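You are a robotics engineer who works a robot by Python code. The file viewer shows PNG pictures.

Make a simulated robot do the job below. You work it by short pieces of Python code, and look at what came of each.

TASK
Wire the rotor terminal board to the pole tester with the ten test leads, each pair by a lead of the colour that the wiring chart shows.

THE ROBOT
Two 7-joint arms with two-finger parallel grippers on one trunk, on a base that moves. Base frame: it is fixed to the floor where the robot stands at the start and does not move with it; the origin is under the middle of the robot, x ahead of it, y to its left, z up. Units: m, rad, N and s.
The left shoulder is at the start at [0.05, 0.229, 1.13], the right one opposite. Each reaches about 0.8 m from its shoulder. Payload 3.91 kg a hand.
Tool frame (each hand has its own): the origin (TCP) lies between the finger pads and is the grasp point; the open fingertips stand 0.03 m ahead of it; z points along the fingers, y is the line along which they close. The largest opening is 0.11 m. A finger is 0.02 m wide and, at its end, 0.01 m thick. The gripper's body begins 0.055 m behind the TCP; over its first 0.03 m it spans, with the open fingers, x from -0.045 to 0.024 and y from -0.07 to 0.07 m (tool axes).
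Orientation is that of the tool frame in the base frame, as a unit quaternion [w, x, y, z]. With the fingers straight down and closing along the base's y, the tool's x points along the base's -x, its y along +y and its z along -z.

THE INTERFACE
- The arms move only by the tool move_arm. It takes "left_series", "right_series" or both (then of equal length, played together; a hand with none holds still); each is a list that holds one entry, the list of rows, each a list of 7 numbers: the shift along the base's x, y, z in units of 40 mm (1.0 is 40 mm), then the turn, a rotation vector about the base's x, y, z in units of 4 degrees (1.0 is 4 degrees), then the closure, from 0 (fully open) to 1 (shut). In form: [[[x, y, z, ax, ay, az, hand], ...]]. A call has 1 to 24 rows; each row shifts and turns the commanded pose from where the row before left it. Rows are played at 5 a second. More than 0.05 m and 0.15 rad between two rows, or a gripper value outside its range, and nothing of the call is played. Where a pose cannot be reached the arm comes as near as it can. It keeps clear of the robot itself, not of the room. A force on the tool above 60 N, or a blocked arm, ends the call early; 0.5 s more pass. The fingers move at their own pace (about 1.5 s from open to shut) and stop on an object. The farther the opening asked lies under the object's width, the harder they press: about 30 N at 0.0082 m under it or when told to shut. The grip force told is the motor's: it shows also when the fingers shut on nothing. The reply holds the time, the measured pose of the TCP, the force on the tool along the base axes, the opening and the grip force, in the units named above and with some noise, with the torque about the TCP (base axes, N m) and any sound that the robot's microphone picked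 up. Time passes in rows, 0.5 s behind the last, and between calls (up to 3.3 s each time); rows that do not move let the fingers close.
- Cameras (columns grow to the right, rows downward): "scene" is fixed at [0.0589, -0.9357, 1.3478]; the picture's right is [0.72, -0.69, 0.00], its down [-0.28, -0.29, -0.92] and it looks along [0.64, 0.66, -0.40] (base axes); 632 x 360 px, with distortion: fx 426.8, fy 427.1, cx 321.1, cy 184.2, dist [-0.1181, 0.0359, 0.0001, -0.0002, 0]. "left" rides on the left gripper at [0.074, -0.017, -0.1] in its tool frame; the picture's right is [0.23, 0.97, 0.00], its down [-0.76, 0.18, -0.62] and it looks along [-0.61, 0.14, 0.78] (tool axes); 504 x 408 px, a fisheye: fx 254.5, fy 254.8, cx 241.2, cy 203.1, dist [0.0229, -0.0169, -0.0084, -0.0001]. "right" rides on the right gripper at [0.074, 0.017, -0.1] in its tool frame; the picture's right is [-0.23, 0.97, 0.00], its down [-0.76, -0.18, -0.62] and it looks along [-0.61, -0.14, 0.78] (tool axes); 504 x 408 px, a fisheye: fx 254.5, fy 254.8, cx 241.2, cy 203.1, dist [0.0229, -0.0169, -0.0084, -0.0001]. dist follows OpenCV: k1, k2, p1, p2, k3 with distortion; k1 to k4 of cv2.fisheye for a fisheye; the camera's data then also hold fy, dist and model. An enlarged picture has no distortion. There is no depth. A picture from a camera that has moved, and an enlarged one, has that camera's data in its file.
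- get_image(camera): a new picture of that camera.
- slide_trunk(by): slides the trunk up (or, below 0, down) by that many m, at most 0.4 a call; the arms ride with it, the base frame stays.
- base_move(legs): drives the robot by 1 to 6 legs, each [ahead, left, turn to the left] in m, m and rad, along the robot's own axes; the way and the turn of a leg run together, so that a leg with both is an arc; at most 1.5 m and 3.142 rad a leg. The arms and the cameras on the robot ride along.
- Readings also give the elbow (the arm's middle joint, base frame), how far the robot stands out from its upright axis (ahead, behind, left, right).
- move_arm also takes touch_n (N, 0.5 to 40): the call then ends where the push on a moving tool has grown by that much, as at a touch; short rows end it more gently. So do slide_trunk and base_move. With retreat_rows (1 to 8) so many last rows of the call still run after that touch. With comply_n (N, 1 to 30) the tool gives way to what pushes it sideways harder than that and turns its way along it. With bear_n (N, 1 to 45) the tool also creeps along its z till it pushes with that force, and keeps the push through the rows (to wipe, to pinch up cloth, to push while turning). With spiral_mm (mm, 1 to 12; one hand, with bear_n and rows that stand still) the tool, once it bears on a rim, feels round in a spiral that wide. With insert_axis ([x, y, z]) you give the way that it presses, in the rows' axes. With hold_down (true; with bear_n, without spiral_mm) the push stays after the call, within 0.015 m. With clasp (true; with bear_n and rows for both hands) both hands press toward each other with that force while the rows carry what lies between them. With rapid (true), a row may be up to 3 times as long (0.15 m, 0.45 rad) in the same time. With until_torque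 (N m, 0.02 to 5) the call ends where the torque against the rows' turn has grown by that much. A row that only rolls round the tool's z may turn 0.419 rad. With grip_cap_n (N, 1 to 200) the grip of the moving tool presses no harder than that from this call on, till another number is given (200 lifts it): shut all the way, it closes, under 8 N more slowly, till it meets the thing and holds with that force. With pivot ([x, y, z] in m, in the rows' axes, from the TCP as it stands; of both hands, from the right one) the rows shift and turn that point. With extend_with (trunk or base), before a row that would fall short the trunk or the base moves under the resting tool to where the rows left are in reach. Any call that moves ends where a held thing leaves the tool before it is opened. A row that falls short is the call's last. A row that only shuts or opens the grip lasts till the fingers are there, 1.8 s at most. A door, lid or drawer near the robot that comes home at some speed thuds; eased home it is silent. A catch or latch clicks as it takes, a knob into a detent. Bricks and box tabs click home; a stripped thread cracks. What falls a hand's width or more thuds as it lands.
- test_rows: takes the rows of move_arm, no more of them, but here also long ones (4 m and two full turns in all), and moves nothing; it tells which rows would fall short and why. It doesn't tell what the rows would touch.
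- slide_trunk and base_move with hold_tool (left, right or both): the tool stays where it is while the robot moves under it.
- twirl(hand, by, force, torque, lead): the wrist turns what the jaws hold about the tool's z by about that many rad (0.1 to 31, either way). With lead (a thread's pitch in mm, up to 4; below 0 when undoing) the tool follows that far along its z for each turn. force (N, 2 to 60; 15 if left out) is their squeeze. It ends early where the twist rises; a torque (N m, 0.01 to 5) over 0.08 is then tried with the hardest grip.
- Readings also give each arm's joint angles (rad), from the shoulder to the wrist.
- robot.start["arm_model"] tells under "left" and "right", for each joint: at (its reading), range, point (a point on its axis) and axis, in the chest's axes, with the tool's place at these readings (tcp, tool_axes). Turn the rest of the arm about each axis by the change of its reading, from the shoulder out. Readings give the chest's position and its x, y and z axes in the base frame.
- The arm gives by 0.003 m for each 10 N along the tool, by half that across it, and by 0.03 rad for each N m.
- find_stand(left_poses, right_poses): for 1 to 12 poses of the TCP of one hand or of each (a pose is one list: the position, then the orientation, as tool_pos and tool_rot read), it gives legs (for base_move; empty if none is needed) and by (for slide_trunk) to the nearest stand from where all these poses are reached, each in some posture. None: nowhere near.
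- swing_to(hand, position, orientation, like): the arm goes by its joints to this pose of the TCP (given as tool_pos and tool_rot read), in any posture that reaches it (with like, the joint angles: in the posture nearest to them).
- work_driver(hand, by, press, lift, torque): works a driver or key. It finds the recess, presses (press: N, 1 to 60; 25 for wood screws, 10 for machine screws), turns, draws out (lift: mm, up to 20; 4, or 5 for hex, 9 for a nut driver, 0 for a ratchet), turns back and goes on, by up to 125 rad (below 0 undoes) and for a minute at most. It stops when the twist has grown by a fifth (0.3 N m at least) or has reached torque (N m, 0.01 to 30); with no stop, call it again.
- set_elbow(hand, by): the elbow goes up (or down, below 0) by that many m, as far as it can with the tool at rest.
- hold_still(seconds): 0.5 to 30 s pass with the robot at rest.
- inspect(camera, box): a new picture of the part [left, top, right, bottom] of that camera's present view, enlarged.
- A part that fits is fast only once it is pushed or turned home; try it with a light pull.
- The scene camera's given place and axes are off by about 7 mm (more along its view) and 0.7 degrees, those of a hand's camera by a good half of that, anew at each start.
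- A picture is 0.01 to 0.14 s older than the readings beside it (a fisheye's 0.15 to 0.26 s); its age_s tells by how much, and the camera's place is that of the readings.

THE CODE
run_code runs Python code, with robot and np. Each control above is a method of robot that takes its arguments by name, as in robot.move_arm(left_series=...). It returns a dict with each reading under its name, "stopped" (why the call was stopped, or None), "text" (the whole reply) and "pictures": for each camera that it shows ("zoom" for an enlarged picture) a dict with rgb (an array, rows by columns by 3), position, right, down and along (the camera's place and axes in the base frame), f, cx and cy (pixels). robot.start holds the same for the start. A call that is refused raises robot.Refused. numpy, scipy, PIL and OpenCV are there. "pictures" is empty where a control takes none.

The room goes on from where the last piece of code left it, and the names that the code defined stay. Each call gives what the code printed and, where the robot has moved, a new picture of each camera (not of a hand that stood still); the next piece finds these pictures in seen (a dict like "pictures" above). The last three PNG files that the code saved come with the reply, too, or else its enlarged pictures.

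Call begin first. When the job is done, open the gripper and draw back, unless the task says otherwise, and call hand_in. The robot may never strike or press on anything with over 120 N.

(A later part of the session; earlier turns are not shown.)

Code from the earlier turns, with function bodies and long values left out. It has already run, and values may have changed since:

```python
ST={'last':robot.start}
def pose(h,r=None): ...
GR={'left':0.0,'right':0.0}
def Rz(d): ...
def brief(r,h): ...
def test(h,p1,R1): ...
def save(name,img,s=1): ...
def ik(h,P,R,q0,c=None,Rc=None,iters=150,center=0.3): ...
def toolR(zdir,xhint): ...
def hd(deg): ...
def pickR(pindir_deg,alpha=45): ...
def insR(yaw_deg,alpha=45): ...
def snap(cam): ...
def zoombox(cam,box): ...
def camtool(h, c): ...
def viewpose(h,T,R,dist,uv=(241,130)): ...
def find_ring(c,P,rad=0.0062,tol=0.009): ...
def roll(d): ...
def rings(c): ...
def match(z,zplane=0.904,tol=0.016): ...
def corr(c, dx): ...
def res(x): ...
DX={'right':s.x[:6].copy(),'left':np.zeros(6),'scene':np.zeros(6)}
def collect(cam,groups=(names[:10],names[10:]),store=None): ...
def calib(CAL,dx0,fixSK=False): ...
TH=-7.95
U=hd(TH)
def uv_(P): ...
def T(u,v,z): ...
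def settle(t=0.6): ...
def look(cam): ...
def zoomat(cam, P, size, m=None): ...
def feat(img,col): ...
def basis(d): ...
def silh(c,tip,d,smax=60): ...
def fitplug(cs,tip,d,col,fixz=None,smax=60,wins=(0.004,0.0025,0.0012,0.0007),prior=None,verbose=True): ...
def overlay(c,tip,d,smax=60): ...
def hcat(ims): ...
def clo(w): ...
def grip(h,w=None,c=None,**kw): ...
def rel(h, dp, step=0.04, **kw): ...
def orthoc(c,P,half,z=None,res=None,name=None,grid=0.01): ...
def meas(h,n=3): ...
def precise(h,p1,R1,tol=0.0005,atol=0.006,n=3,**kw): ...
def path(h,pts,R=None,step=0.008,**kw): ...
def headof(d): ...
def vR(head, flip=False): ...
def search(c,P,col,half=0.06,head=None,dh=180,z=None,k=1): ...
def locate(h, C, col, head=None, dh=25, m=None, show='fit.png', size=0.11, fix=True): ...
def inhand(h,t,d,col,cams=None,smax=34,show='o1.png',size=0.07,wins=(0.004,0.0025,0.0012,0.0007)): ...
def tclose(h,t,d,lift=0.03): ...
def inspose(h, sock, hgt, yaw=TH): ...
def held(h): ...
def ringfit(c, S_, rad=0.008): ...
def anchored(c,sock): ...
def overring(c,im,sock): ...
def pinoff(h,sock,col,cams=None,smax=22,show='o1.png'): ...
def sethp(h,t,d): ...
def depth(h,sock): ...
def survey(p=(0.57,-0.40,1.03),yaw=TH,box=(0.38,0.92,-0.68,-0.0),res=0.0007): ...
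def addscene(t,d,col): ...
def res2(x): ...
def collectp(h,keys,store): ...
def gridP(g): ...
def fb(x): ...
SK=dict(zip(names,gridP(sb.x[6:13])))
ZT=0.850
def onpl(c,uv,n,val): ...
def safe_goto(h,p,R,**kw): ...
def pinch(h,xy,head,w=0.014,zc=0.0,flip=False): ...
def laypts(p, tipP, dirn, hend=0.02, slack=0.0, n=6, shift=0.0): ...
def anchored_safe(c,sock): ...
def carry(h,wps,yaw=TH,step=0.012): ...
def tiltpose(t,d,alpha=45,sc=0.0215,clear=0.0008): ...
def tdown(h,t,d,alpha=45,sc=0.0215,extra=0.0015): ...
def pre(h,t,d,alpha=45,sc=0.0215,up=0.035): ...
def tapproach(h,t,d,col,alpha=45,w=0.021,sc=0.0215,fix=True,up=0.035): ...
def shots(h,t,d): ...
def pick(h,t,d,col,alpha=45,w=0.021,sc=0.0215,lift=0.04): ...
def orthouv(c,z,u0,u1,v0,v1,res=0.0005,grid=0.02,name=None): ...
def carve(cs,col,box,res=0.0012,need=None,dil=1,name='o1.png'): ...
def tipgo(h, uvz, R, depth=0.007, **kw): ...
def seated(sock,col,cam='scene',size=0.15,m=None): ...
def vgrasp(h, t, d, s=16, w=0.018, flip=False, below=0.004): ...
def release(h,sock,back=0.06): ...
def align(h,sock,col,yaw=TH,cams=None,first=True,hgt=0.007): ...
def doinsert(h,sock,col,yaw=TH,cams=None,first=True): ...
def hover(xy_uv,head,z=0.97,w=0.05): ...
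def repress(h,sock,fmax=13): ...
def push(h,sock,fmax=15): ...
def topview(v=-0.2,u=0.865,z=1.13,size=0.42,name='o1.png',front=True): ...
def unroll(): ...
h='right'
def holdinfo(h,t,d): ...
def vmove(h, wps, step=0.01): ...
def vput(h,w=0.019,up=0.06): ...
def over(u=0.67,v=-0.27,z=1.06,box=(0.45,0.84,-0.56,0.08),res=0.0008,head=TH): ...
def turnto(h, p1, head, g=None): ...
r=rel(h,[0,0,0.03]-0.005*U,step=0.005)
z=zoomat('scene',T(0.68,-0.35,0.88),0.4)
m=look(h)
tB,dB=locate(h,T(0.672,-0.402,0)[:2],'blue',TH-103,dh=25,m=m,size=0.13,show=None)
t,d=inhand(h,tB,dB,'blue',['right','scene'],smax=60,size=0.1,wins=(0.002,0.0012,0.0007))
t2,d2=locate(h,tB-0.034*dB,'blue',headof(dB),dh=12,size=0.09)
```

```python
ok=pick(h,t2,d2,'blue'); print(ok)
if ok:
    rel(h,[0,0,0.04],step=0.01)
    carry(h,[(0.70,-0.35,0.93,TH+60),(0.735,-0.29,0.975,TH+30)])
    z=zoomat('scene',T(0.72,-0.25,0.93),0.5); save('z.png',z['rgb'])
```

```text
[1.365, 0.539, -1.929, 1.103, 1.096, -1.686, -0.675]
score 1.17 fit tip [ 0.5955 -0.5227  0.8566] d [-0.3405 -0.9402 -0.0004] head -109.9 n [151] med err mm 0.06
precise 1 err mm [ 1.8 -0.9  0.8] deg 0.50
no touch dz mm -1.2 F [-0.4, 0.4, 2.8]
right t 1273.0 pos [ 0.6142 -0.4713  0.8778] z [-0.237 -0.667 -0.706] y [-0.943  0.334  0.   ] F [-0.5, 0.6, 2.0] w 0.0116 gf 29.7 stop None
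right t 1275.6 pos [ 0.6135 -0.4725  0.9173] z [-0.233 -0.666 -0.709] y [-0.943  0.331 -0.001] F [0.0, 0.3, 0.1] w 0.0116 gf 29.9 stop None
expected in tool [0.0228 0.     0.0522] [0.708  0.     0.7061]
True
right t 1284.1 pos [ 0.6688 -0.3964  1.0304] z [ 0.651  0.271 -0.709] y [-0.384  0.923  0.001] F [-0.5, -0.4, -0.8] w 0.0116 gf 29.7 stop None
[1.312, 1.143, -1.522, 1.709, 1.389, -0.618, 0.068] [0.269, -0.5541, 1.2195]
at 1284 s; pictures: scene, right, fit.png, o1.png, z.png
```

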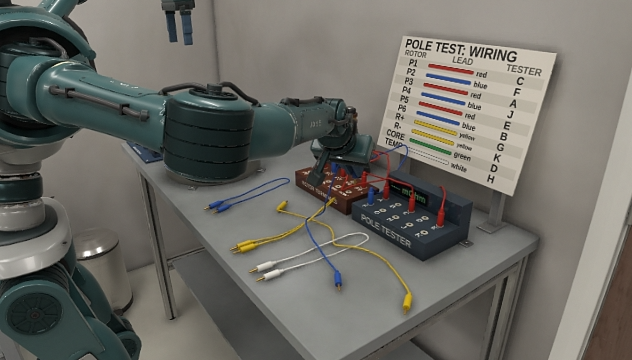

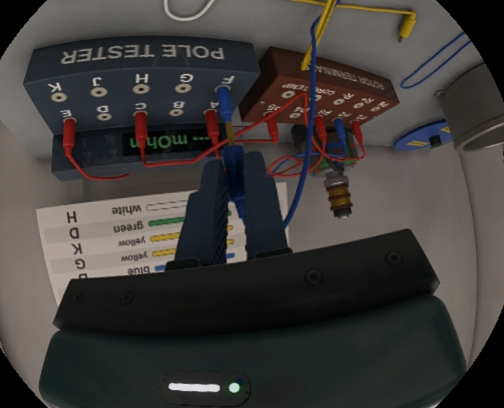

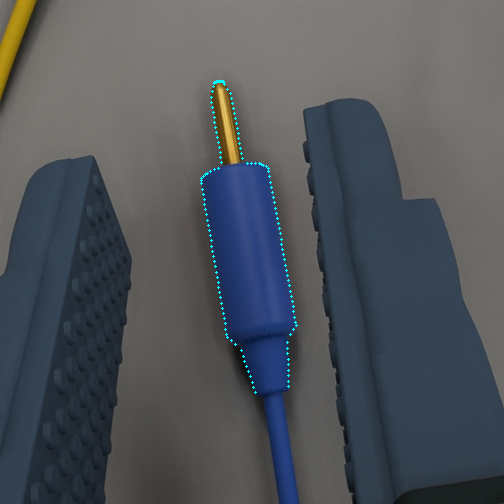

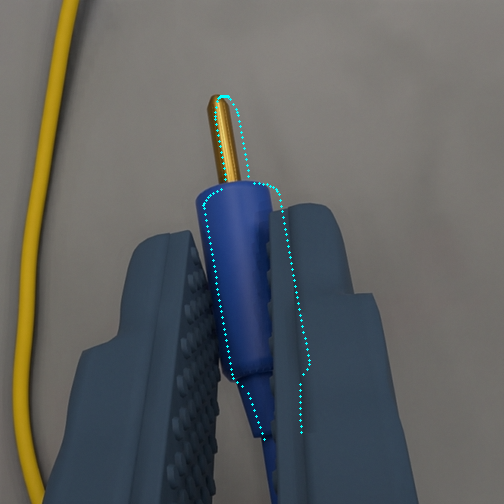

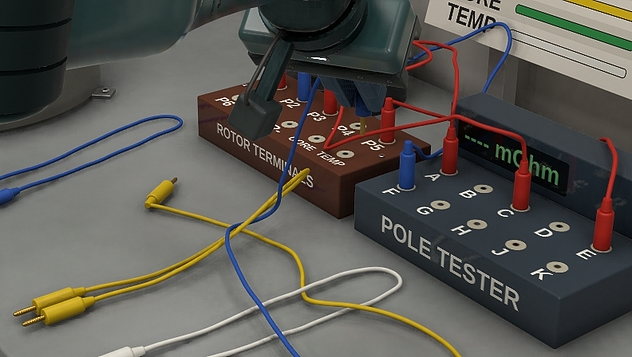

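```python
carry(h,[(0.755,-0.20,0.965,TH+15),(0.775,-0.11,0.95,TH)])
z=zoomat('scene',T(0.70,-0.22,0.90),0.55); save('z.png',z['rgb'])
```

```text
right t 1290.5 pos [ 0.7319 -0.2121  1.003 ] z [ 0.701 -0.096 -0.707] y [0.136 0.991 0.   ] F [0.4, -0.5, -1.5] w 0.0116 gf 29.7 stop None
[1.237, 0.494, -1.484, 1.602, 0.532, -1.197, 1.272] [0.4136, -0.4303, 1.1604]
at 1291 s; pictures: scene, right, z.png
```

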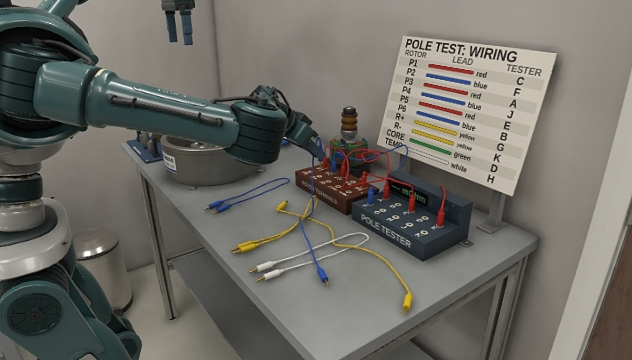

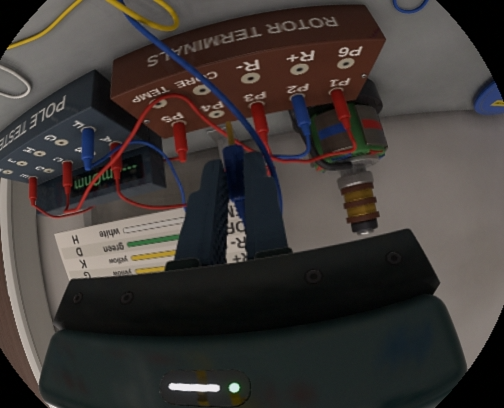

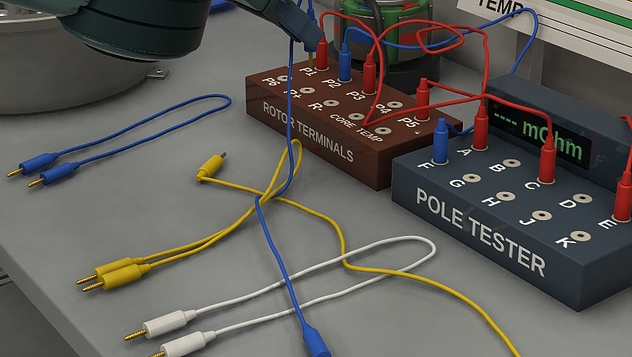

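```python
z=zoomat('scene',T(0.70,-0.175,0.885),0.22); z2=zoomat('right',T(0.72,-0.17,0.89),0.14); save('z.png',hcat([z['rgb'],z2['rgb']]))
```

```text
at 1295 s; pictures: z.png
```

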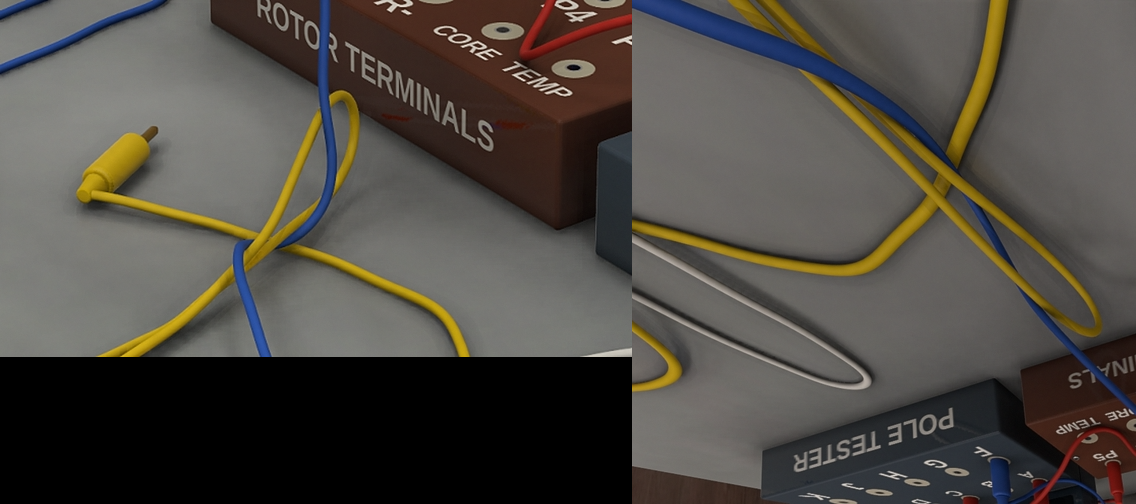

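```python
carry(h,[(0.82,-0.135,0.962),(0.867,-0.134,0.955),(0.867,-0.132,0.925)],step=0.008)
z=zoomat('scene',SK['P4']+[0,0,0.02],0.2); z2=zoomat('right',SK['P4']+[0,0,0.02],0.11); save('z.png',hcat([z['rgb'],z2['rgb']]))
```

```text
right t 1300.6 pos [ 0.8204 -0.2474  0.9791] z [ 0.7   -0.1   -0.707] y [0.142 0.99  0.001] F [0.1, 0.3, -1.4] w 0.0116 gf 30.1 stop None
[1.253, 0.339, -1.475, 1.1, 0.642, -0.922, 1.045] [0.4355, -0.3869, 1.1628]
at 1301 s; pictures: scene, right, z.png
```

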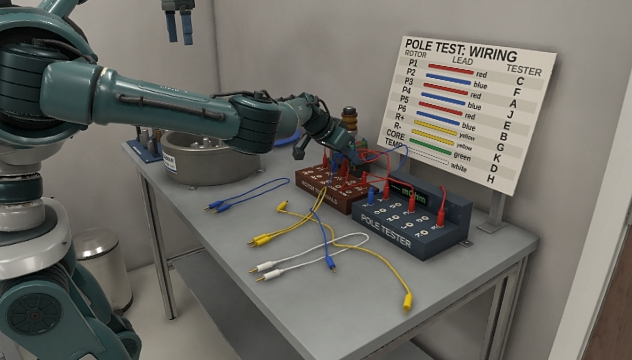

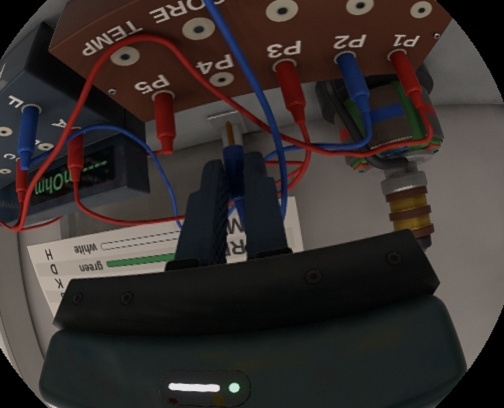

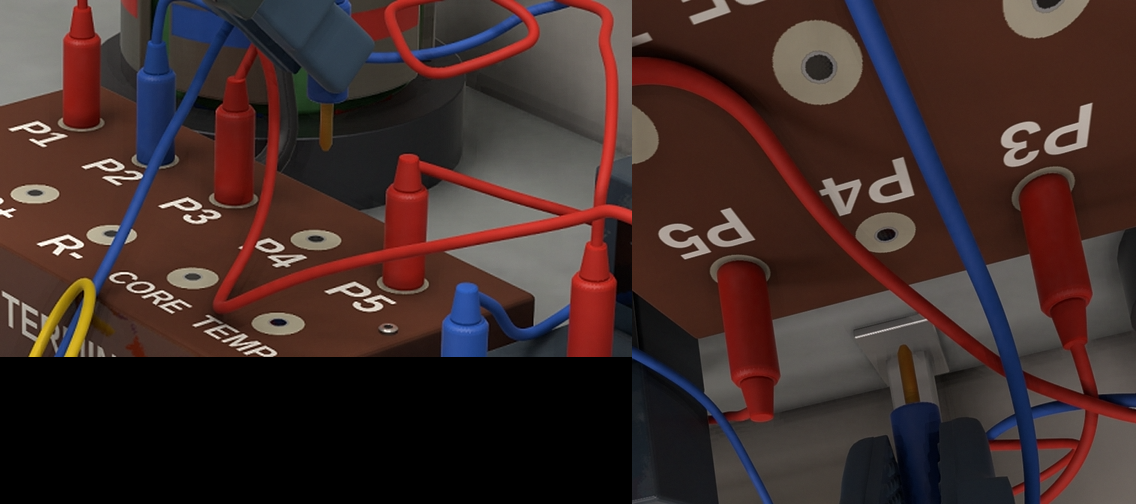

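```python
e=align(h,'P4','blue'); print(e)
```

```text
fit tip [ 0.8413 -0.2512  0.9267] d [-0.008   0.0036 -1.    ] head 155.6 n [78, 76] med err mm 0.21
in hand [ 0.022  -0.0008  0.0521] [0.7132 0.0018 0.701 ] change mm [-0.8 -0.8 -0.1]
pin-sock mm [-0.23 -0.16  7.07] lean [0.5 0.4] anch [[0.3, 1.4, -0.1], [-0.1, -0.0, -0.1]]
0.000276741432239118
at 1309 s; pictures: scene, right, fit.png, o1.png
```

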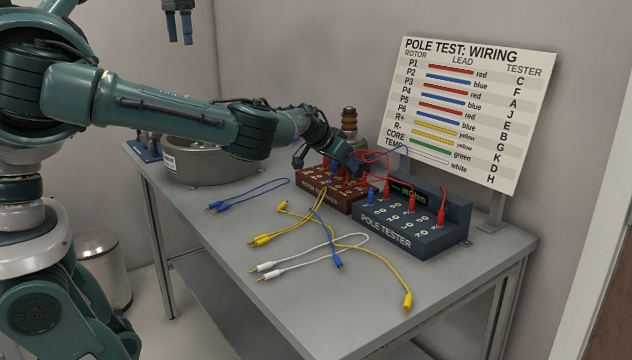

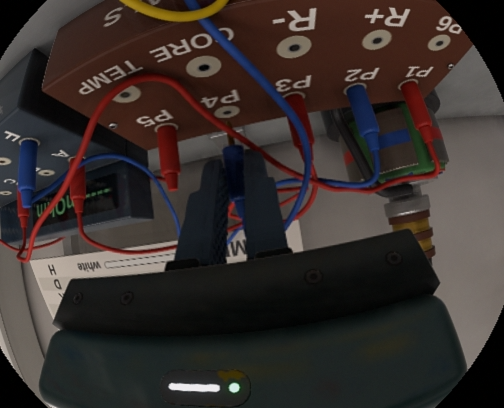

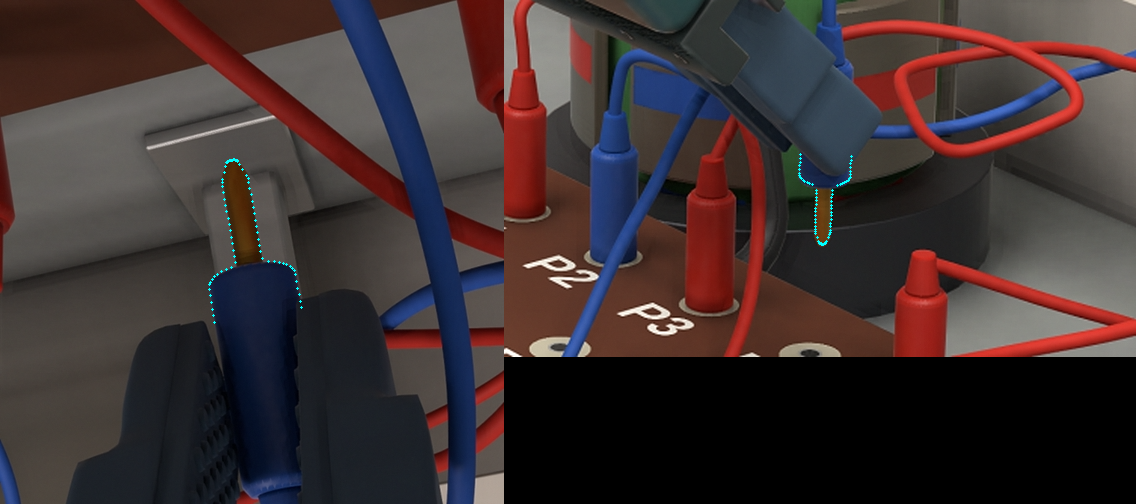

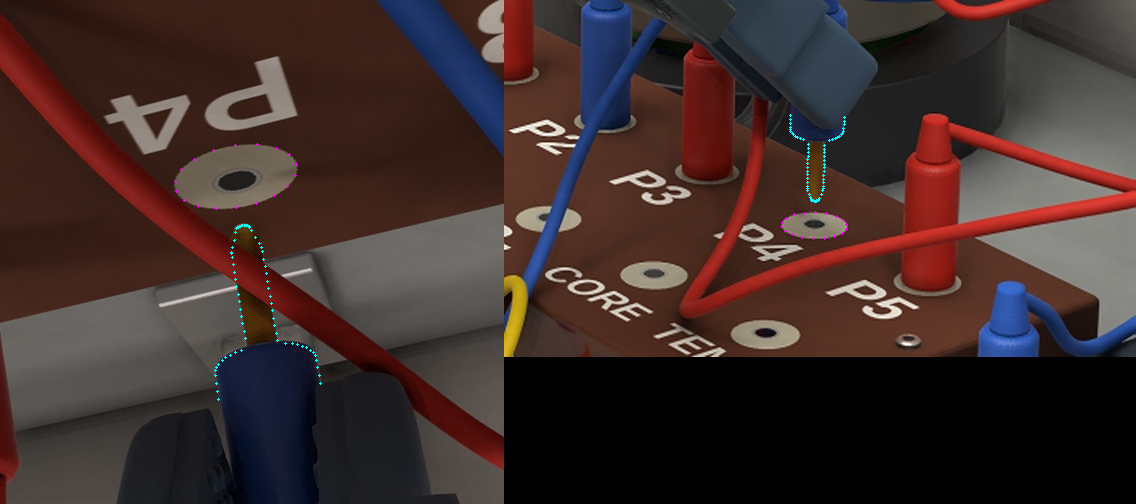

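```python
if push(h,'P4'):
    release(h,'P4'); seated('P4','blue'); seated('P3','red'); seated('P1','red')
```

```text
push -2.6/-0 -0.8/1 4.3/-0 6.4/3 7.1/3 11.3/3 12.1/5 13.2/8 15.7/8 17.8/7 17.9/10 17.8/13 17.9/16 F [-2.3, -1.1, 15.8]
unload 17.9/11 17.9/9 17.9/6 17.9/6 17.9/4 17.8/1 F [2.6, 0.7, 1.1]
P4 blue fit tip [ 0.8388 -0.2503  0.8775] d [-0.0206 -0.0227 -0.9995] head -132.2 n [98] med err mm 0.07
   depth mm 18.0
P3 red fit tip [ 0.8446 -0.2088  0.8773] d [-0.0178 -0.016  -0.9997] head -138.1 n [89] med err mm 0.15
   depth mm 18.2
P1 red fit tip [ 0.8564 -0.1255  0.8774] d [-0.0146 -0.0075 -0.9999] head -153.0 n [75] med err mm 0.13
   depth mm 18.1
at 1344 s; pictures: scene, right, o1.png, z.png
```

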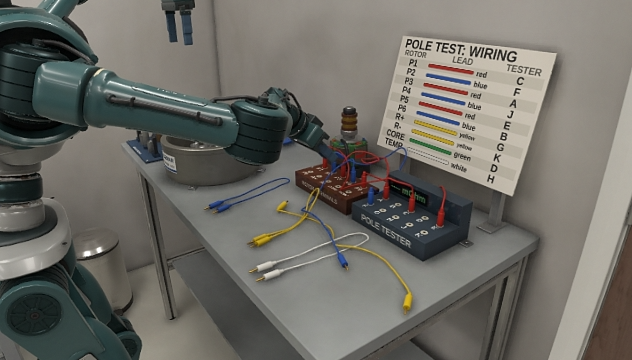

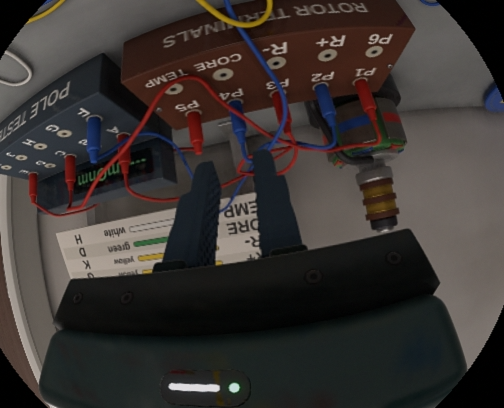

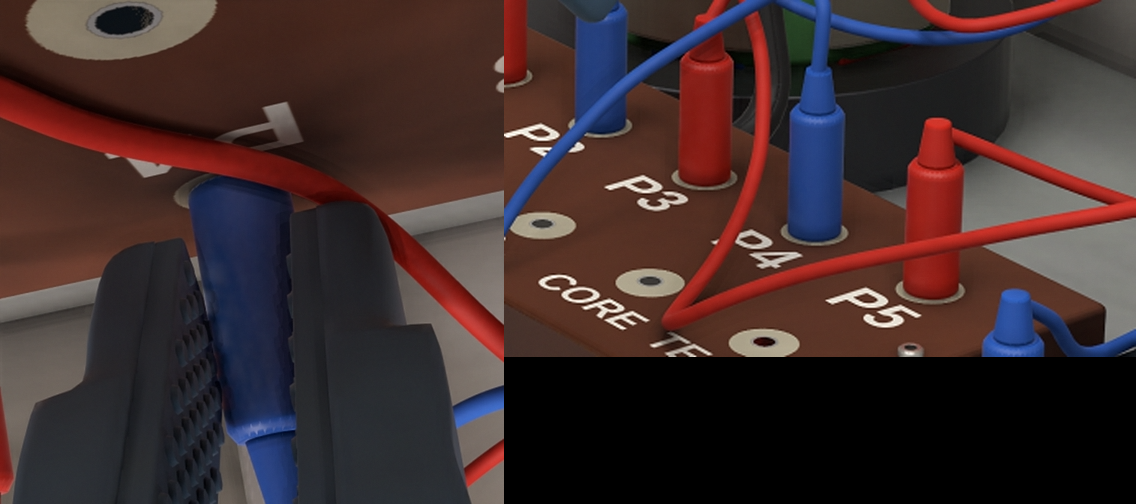

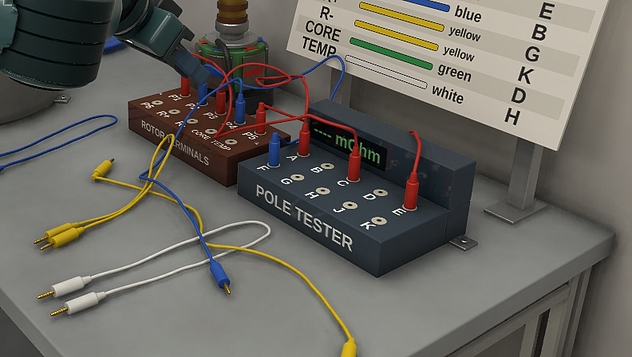

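```python
p,R=pose(h); r=rel(h,-0.06*U+[0,0,0.07],step=0.01,touch_n=3); print(r['stopped'])
safe_goto(h,T(0.68,-0.2,1.08),vR(TH-180),quiet=True)
turnto(h,T(0.69,-0.2,1.07),TH)
m=over(0.69,-0.2,1.07,box=(0.45,0.88,-0.56,0.12))
z=zoomat('right',T(0.70,-0.2,0.87),0.26,m); save('z.png',z['rgb'])
```

```text
None
[1.436, 0.6, -1.361, 1.405, 1.443, -1.681, -2.36] [0.404, -0.4566, 1.2298]
at 1359 s; pictures: scene, right, o1.png, z.png
```

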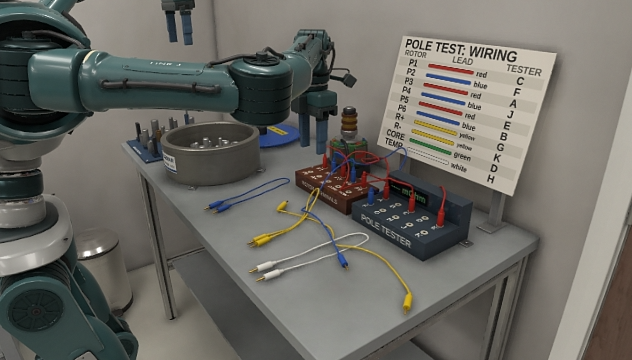

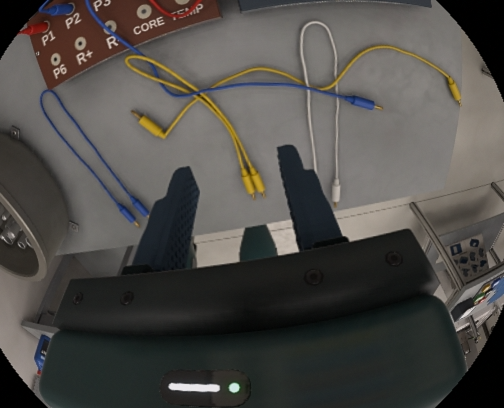

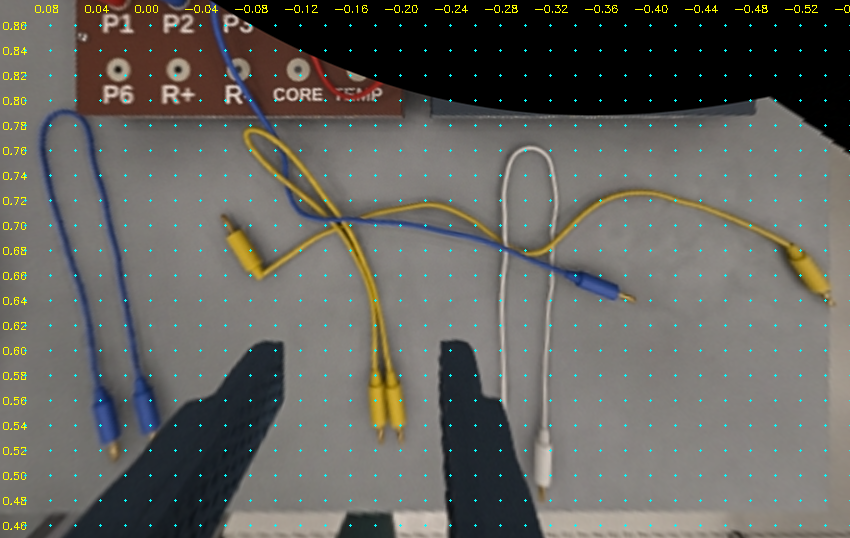

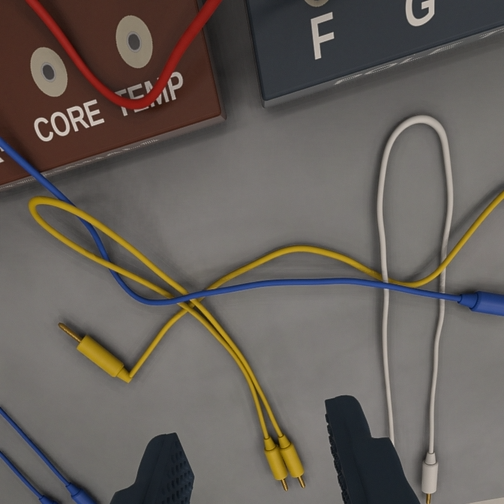

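```python
turnto(h,T(0.68,-0.49,0.97),TH-135,g=clo(0.04)); settle(1.0)
m=look(h)
tY,dY=locate(h,T(0.665,-0.527,0)[:2],'yellow',TH-145,dh=20,m=m,size=0.14,show='fit.png'); print(uv_(tY),headof(dY)-TH)
t,d=inhand(h,tY,dY,'yellow',['right','scene'],smax=60,size=0.12,wins=(0.002,0.0012,0.0007)); print(uv_(t),d)
```

```text
score 1.28 fit tip [ 0.5521 -0.6323  0.8566] d [-0.8892 -0.4575  0.    ] head -152.8 n [151] med err mm 0.23
[[ 0.6343 -0.5499  0.8566]] -144.82605842587392
fit tip [ 0.5517 -0.6319  0.8587] d [-0.8786 -0.4681 -0.0946] head -152.0 n [150, 82] med err mm 0.31
[[ 0.6338 -0.5496  0.8587]] [-0.8786 -0.4681 -0.0946]
at 1365 s; pictures: scene, right, fit.png, o1.png
```

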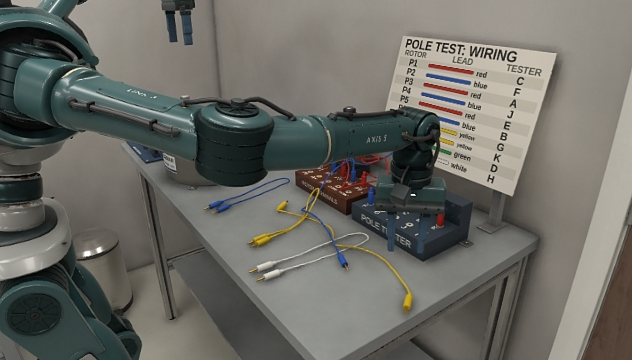

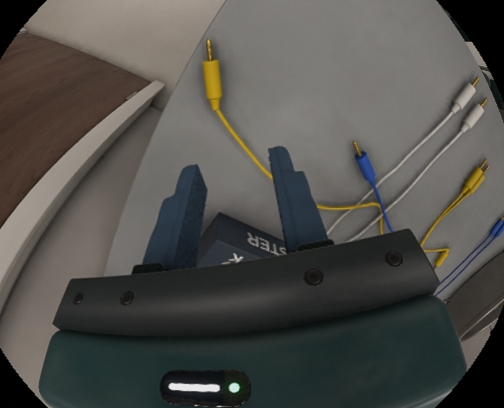

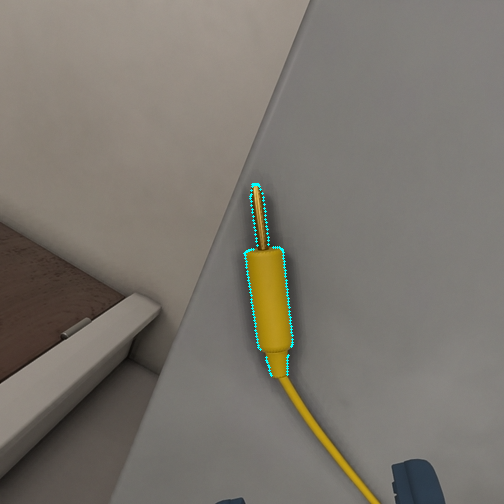

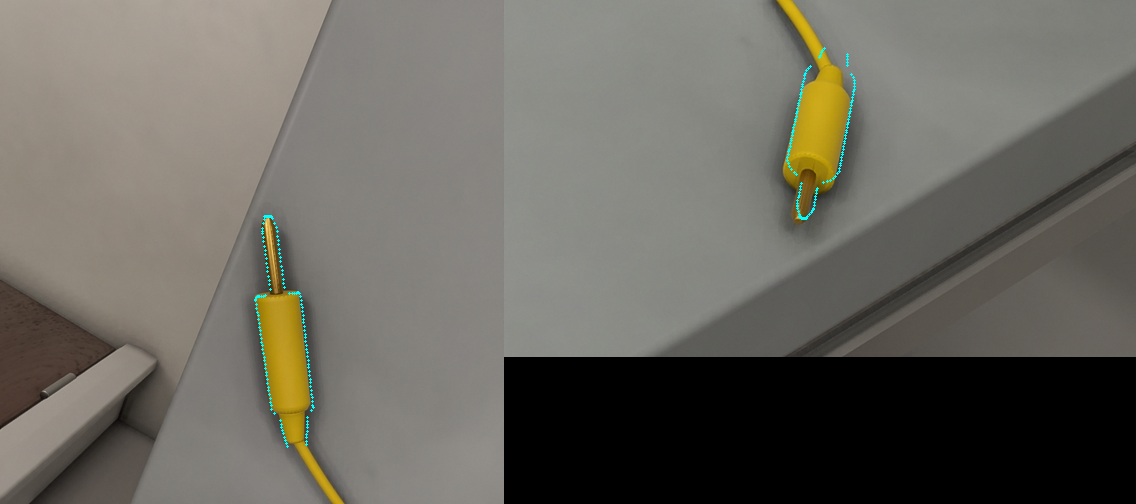

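```python
vgrasp(h,tY,dY,s=16,w=0.022)
holdinfo(h,tY,dY); assert 0.010<ST['last']['right_gripper_width']<0.0125
rel(h,[0,0,0.008],step=0.004)
vmove(h,[(0.63,-0.495,0.866,-150),(0.59,-0.465,0.864,-160)],step=0.006)
vput(h,w=0.018,up=0.09); settle(2)
z=zoomat('scene',T(0.65,-0.33,0.87),0.55); save('z.png',z['rgb'])
```

```text
precise 1 err mm [ 0.3 -1.  -0.9] deg 0.18
right t 1372.4 pos [ 0.5838 -0.6181  0.8837] z [-0.001 -0.002 -1.   ] y [-0.459  0.889 -0.001] F [0.0, -0.2, -1.2] w 0.0216 gf 0.1 stop None
width 0.0118
right t 1379.5 pos [ 0.4948 -0.5509  0.8911] z [-0.002 -0.002 -1.   ] y [-0.213  0.977 -0.002] F [0.7, 0.1, 0.1] w 0.0118 gf 30.6 stop None
[0.899, 1.265, -1.276, 1.52, 1.388, -1.218, -0.096]
right t 1381.1 pos [ 0.4956 -0.5506  0.8841] z [-0.002 -0.002 -1.   ] y [-0.213  0.977 -0.002] F [0.3, 0.4, -0.4] w 0.0118 gf 30.0 stop stopped in row 4 (right hand): the force on the tool changed by as much as was asked; the commanded pose now lies on the row's line, as far along as the tool got
at 1388 s; pictures: scene, right, z.png
```

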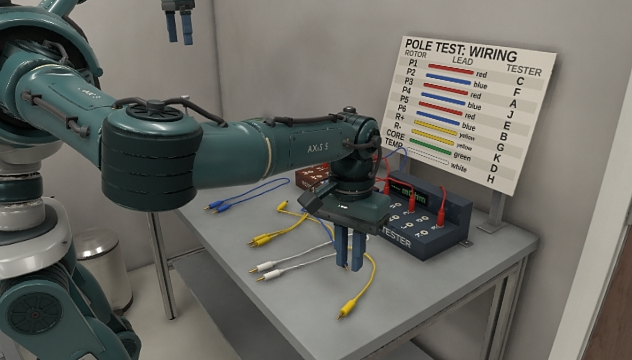

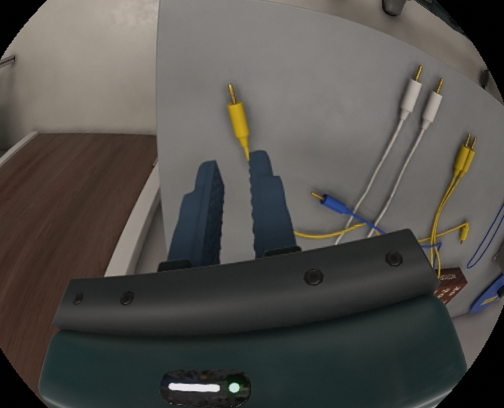

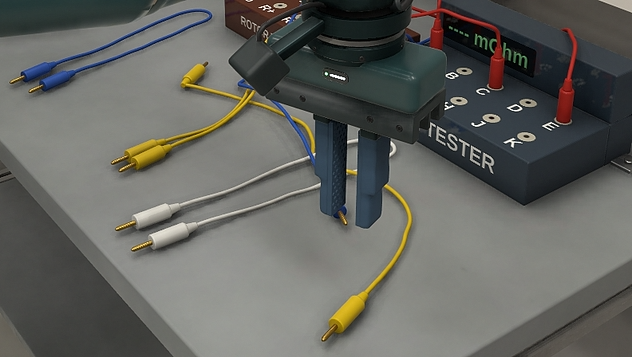

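```python
rel(h,[0,0,0.04])
turnto(h,T(0.58,-0.01,0.98),TH-180,g=clo(0.04)); settle(1.0)
m=look(h)
t1,d1=locate(h,T(0.555,0.001,0)[:2],'blue',TH-168,dh=15,m=m,size=0.11,show='fit.png'); print(uv_(t1),headof(d1)-TH)
t2,d2=locate(h,T(0.547,0.034,0)[:2],'blue',TH-168,dh=15,m=m,size=0.11,show='o1.png'); print(uv_(t2),headof(d2)-TH)
for t,d in ((t1,d1),(t2,d2)):
    for al in (45,50):
        p,R=tiltpose(t,d,al); print(al,test(h,p,R))
print(ST['last']['right_joint angles'])
```

```text
score 1.23 fit tip [ 0.5111 -0.0774  0.8566] d [-0.9945 -0.1049  0.0001] head -174.0 n [151] med err mm 0.10
[[ 0.5169 -0.0059  0.8566]] -166.02993846700298
score 1.17 fit tip [ 0.5076 -0.0443  0.8566] d [-0.9945 -0.1043  0.0001] head -174.0 n [151] med err mm 0.11
[[0.5089 0.0263 0.8566]] -166.06307396159448
45 right hand would fall short: row 12 (row 12: the arm is stretched; short by 0.005 m and 0.035 rad; the last pose is in reach with the trunk moved by -0.05 m; with extend_with the robot looks for a place from which the rows are in reach)
50 every row is in reach
45 right hand would fall short: row 12 (row 12: joint 2 at its end (1 is at the shoulder); short by 0.01 m and 0.07 rad; the last pose is in reach with the trunk moved by -0.05 m; with extend_with the robot looks for a place from which the rows are in reach)
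50 every row is in reach
[1.15, 0.23, -1.33, 1.614, 1.164, -1.717, 1.304]
at 1393 s; pictures: scene, right, fit.png, o1.png
```

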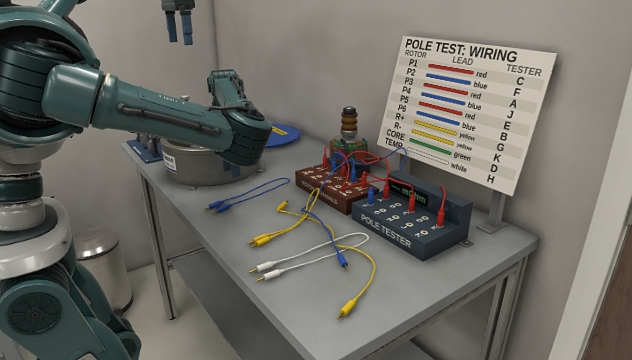

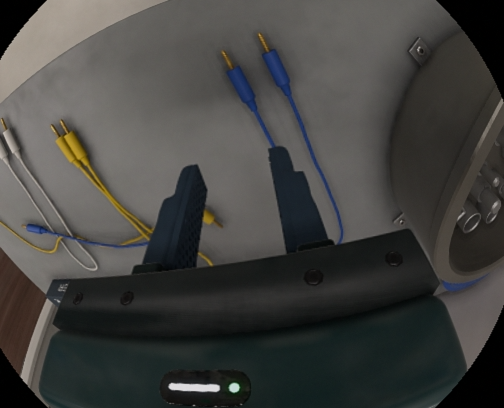

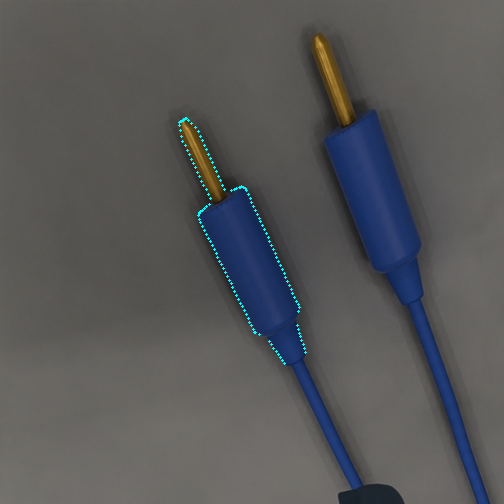

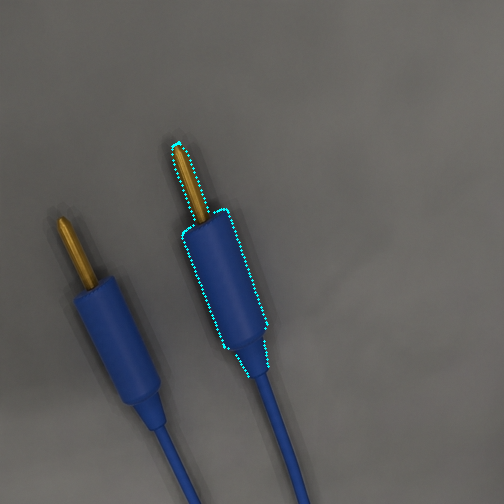

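```python
safe_goto(h,T(0.62,0.03,1.10),vR(TH-180),quiet=True); settle(1.0)
m=look(h)
a=orthouv(m,0.97,0.45,0.85,-0.05,0.35,res=0.0008); b=orthouv(m,ZT,0.45,0.85,-0.15,0.25,res=0.0008)
s=look('scene'); s=corr(s,DX['scene']) if False else s
c=orthouv(zoomat('scene',T(0.65,0.25,0.92),0.6),0.97,0.45,0.85,0.05,0.45,res=0.0008)
save('o1.png',hcat([a,b,c]))
```

```text
at 1395 s; pictures: scene, right, o1.png
```

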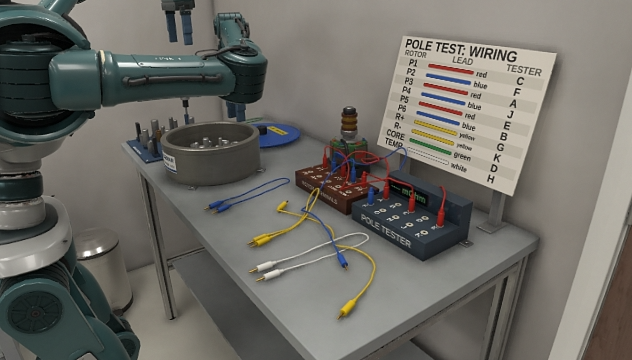

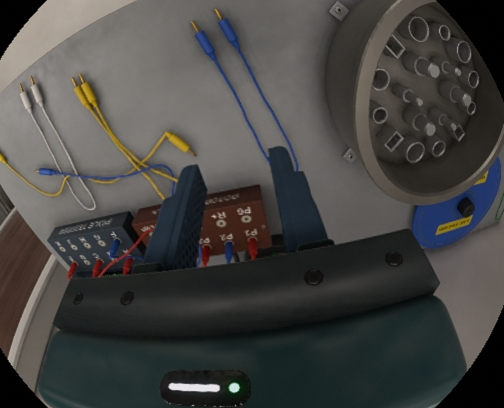

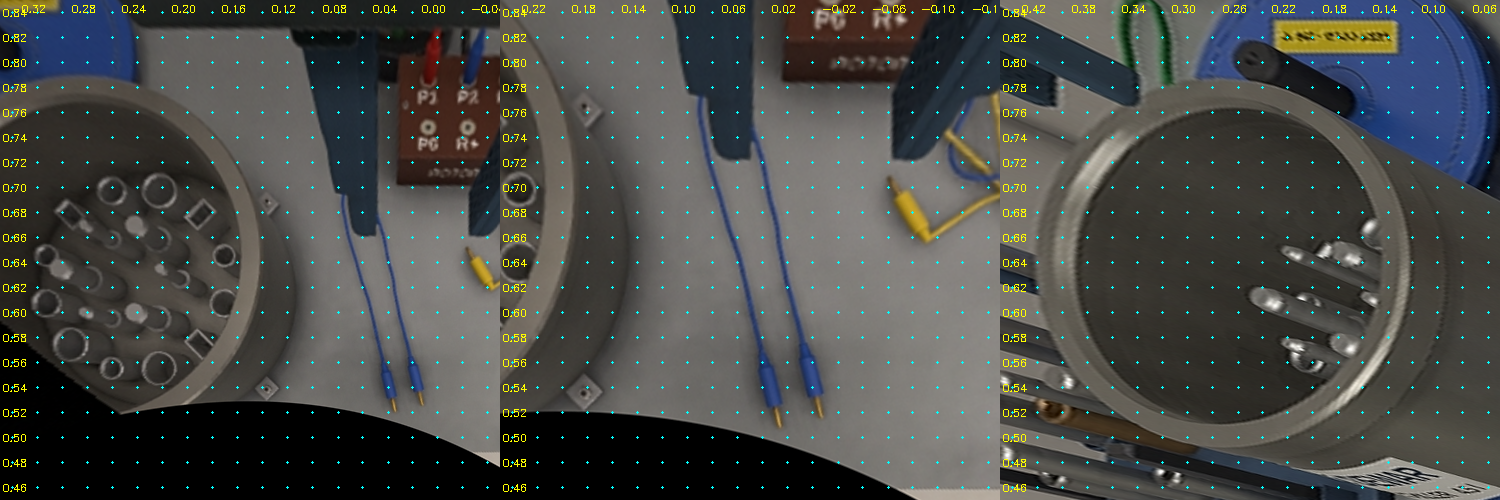

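```python
for al in (47,48,49):
    p,R=tiltpose(t1,d1,al); print(al,test(h,p+[0,0,0.07],R)[:80])
safe_goto(h,T(0.58,0.0,1.0),vR(TH-170),quiet=True)
t1,d1=tapproach(h,t1,d1,'blue',alpha=49)
z=zoomat('scene',T(0.62,0.05,0.95),0.6); save('z.png',z['rgb'])
```

```text
47 every row is in reach
48 every row is in reach
49 every row is in reach
[1.222, -0.182, -1.689, 0.618, 1.803, -1.866, 0.595]
score 1.11 fit tip [ 0.5101 -0.0782  0.8566] d [-0.9944 -0.106  -0.0004] head -173.9 n [152] med err mm 0.08
at 1400 s; pictures: scene, right, fit.png, z.png
```

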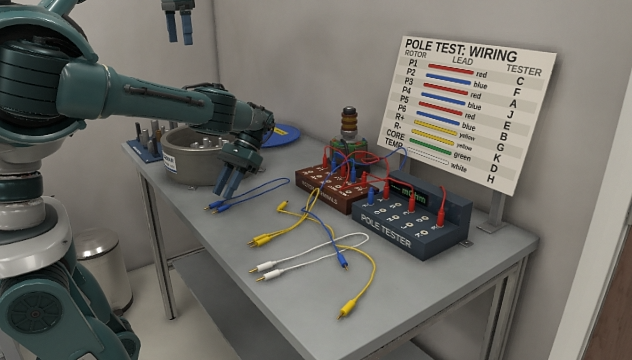

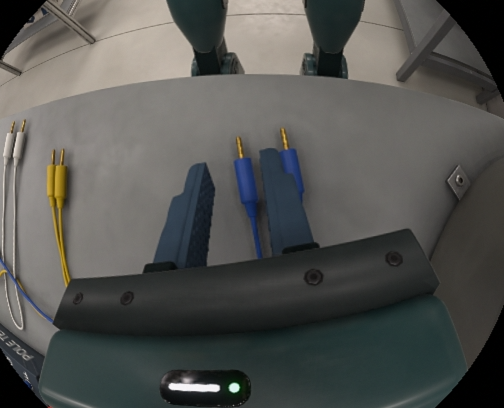

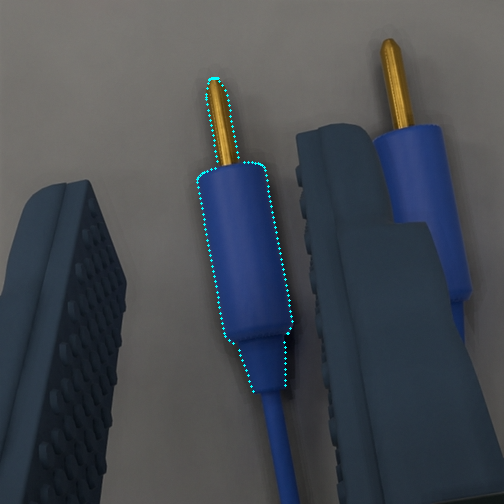

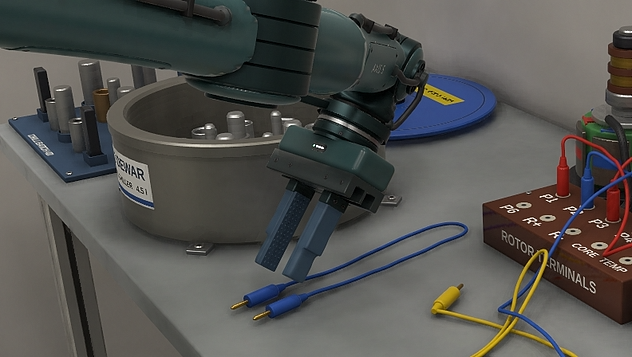

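```python
def finishpick(h,t,d,alpha=45,sc=0.0215,lift=0.04):
    r=tdown(h,t,d,alpha,sc)
    p,_=tiltpose(t,d,alpha,sc); dz=pose(h)[0][2]-p[2]
    if dz>0.002: print('TOO HIGH, not gripping'); shots(h,t,d); return None
    t,d=tclose(h,t,d,lift=lift)
    zh=zoomat(h,t-0.03*d,0.08); save('o1.png',overlay(zh,t,d))
    w_=ST['last'][h+'_gripper_width']
    if not 0.0105<w_<0.0125: print('ODD WIDTH',w_); return None
    return True
ok=finishpick(h,t1,d1,49)
if ok:
    rel(h,[0,0,0.03],step=0.01)
    carry(h,[(0.63,-0.01,0.94,TH+10),(0.72,-0.01,0.95,TH+5)])
    z=zoomat('scene',T(0.70,0.0,0.93),0.55); save('z.png',z['rgb'])
```

```text
precise 1 err mm [0.9 1.7 0. ] deg 0.13
no touch dz mm -0.3 F [-0.5, 0.0, -0.1]
right t 1408.1 pos [ 0.5613 -0.073   0.8792] z [-0.651 -0.068 -0.756] y [-0.104  0.995  0.001] F [0.3, 0.4, 3.1] w 0.0112 gf 30.3 stop None
right t 1410.4 pos [ 0.5611 -0.0725  0.9184] z [-0.651 -0.07  -0.756] y [-0.105  0.994 -0.001] F [0.1, 0.0, -0.4] w 0.0112 gf 30.2 stop None
expected in tool [0.0239 0.     0.0507] [0.7556 0.     0.6551]
right t 1417.8 pos [ 0.6892 -0.1082  1.0003] z [ 0.756 -0.038 -0.654] y [ 0.049  0.999 -0.002] F [-0.3, -0.4, 0.3] w 0.0112 gf 30.0 stop None
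[1.52, 0.271, -1.909, 1.709, 0.553, -1.204, 1.71] [0.4565, -0.3699, 1.227]
at 1418 s; pictures: scene, right, o1.png, z.png
```

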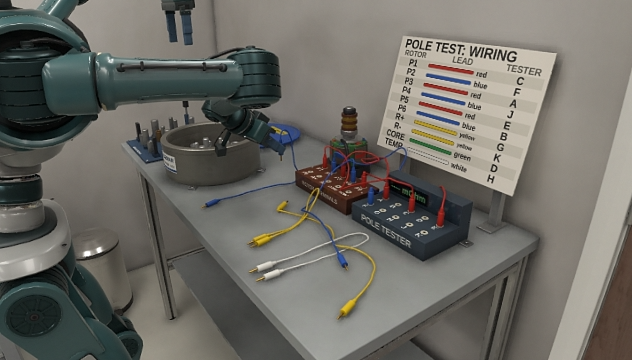

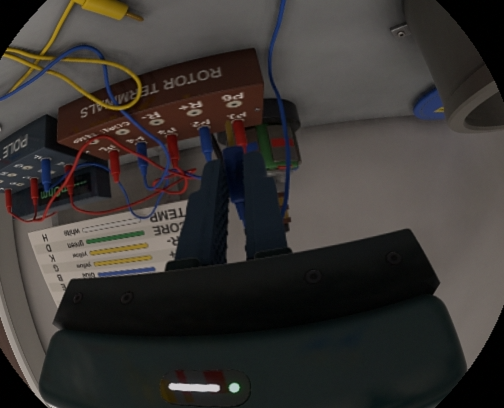

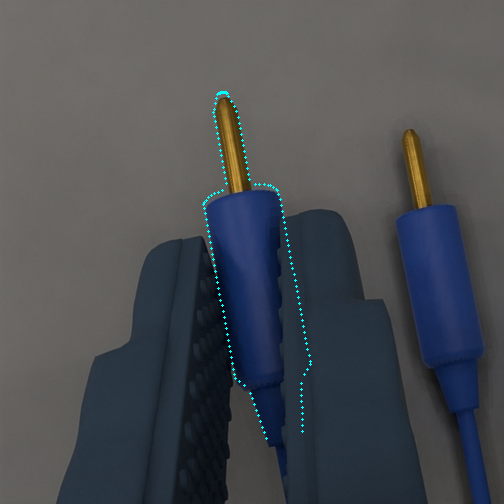

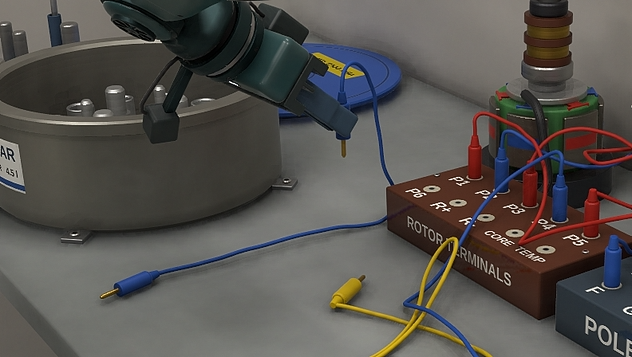

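```python
carry(h,[(0.78,-0.012,0.94),(0.816,-0.005,0.925)],step=0.008)
doinsert(h,'P6','blue')
```

```text
right t 1422.1 pos [ 0.7851 -0.1153  0.9759] z [ 0.747 -0.108 -0.656] y [ 0.14   0.99  -0.004] F [-0.5, -0.4, 0.0] w 0.0112 gf 29.8 stop None
[1.429, 0.098, -1.873, 1.189, 0.627, -1.012, 1.548] [0.4706, -0.3161, 1.202]
fit tip [ 0.8056 -0.1203  0.9264] d [-0.0164  0.0019 -0.9999] head 173.4 n [77, 76] med err mm 0.23
in hand [ 0.0236 -0.0019  0.0483] [0.7658 0.0037 0.643 ] change mm [-0.3 -1.9 -2.4]
pin-sock mm [0.94 1.99 6.02] lean [0.  0.7] anch [[-0.3, -0.8, -0.2], [-0.1, 0.0, -0.1]]
pin-sock mm [ 0.37 -0.35  6.09] lean [0.  0.6] anch [[-0.1, 0.8, -0.6], [-0.2, 0.1, -0.0]]
push -3.1/0 -1.8/-0 2.7/-0 5.2/3 7.8/2 10.8/2 11.9/6 13.2/9 17.0/9 17.1/9 17.1/12 17.1/15 F [-2.8, -0.6, 15.3]
unload 17.1/12 17.0/9 17.0/4 17.1/3 17.1/0 F [0.7, 1.1, 0.1]
P6 blue fit tip [ 0.8067 -0.1186  0.8801] d [ 0.1038  0.1314 -0.9859] head 51.7 n [102] med err mm 0.16
   depth mm 15.4
at 1453 s; pictures: scene, right, al.png, o1.png, z.png
```

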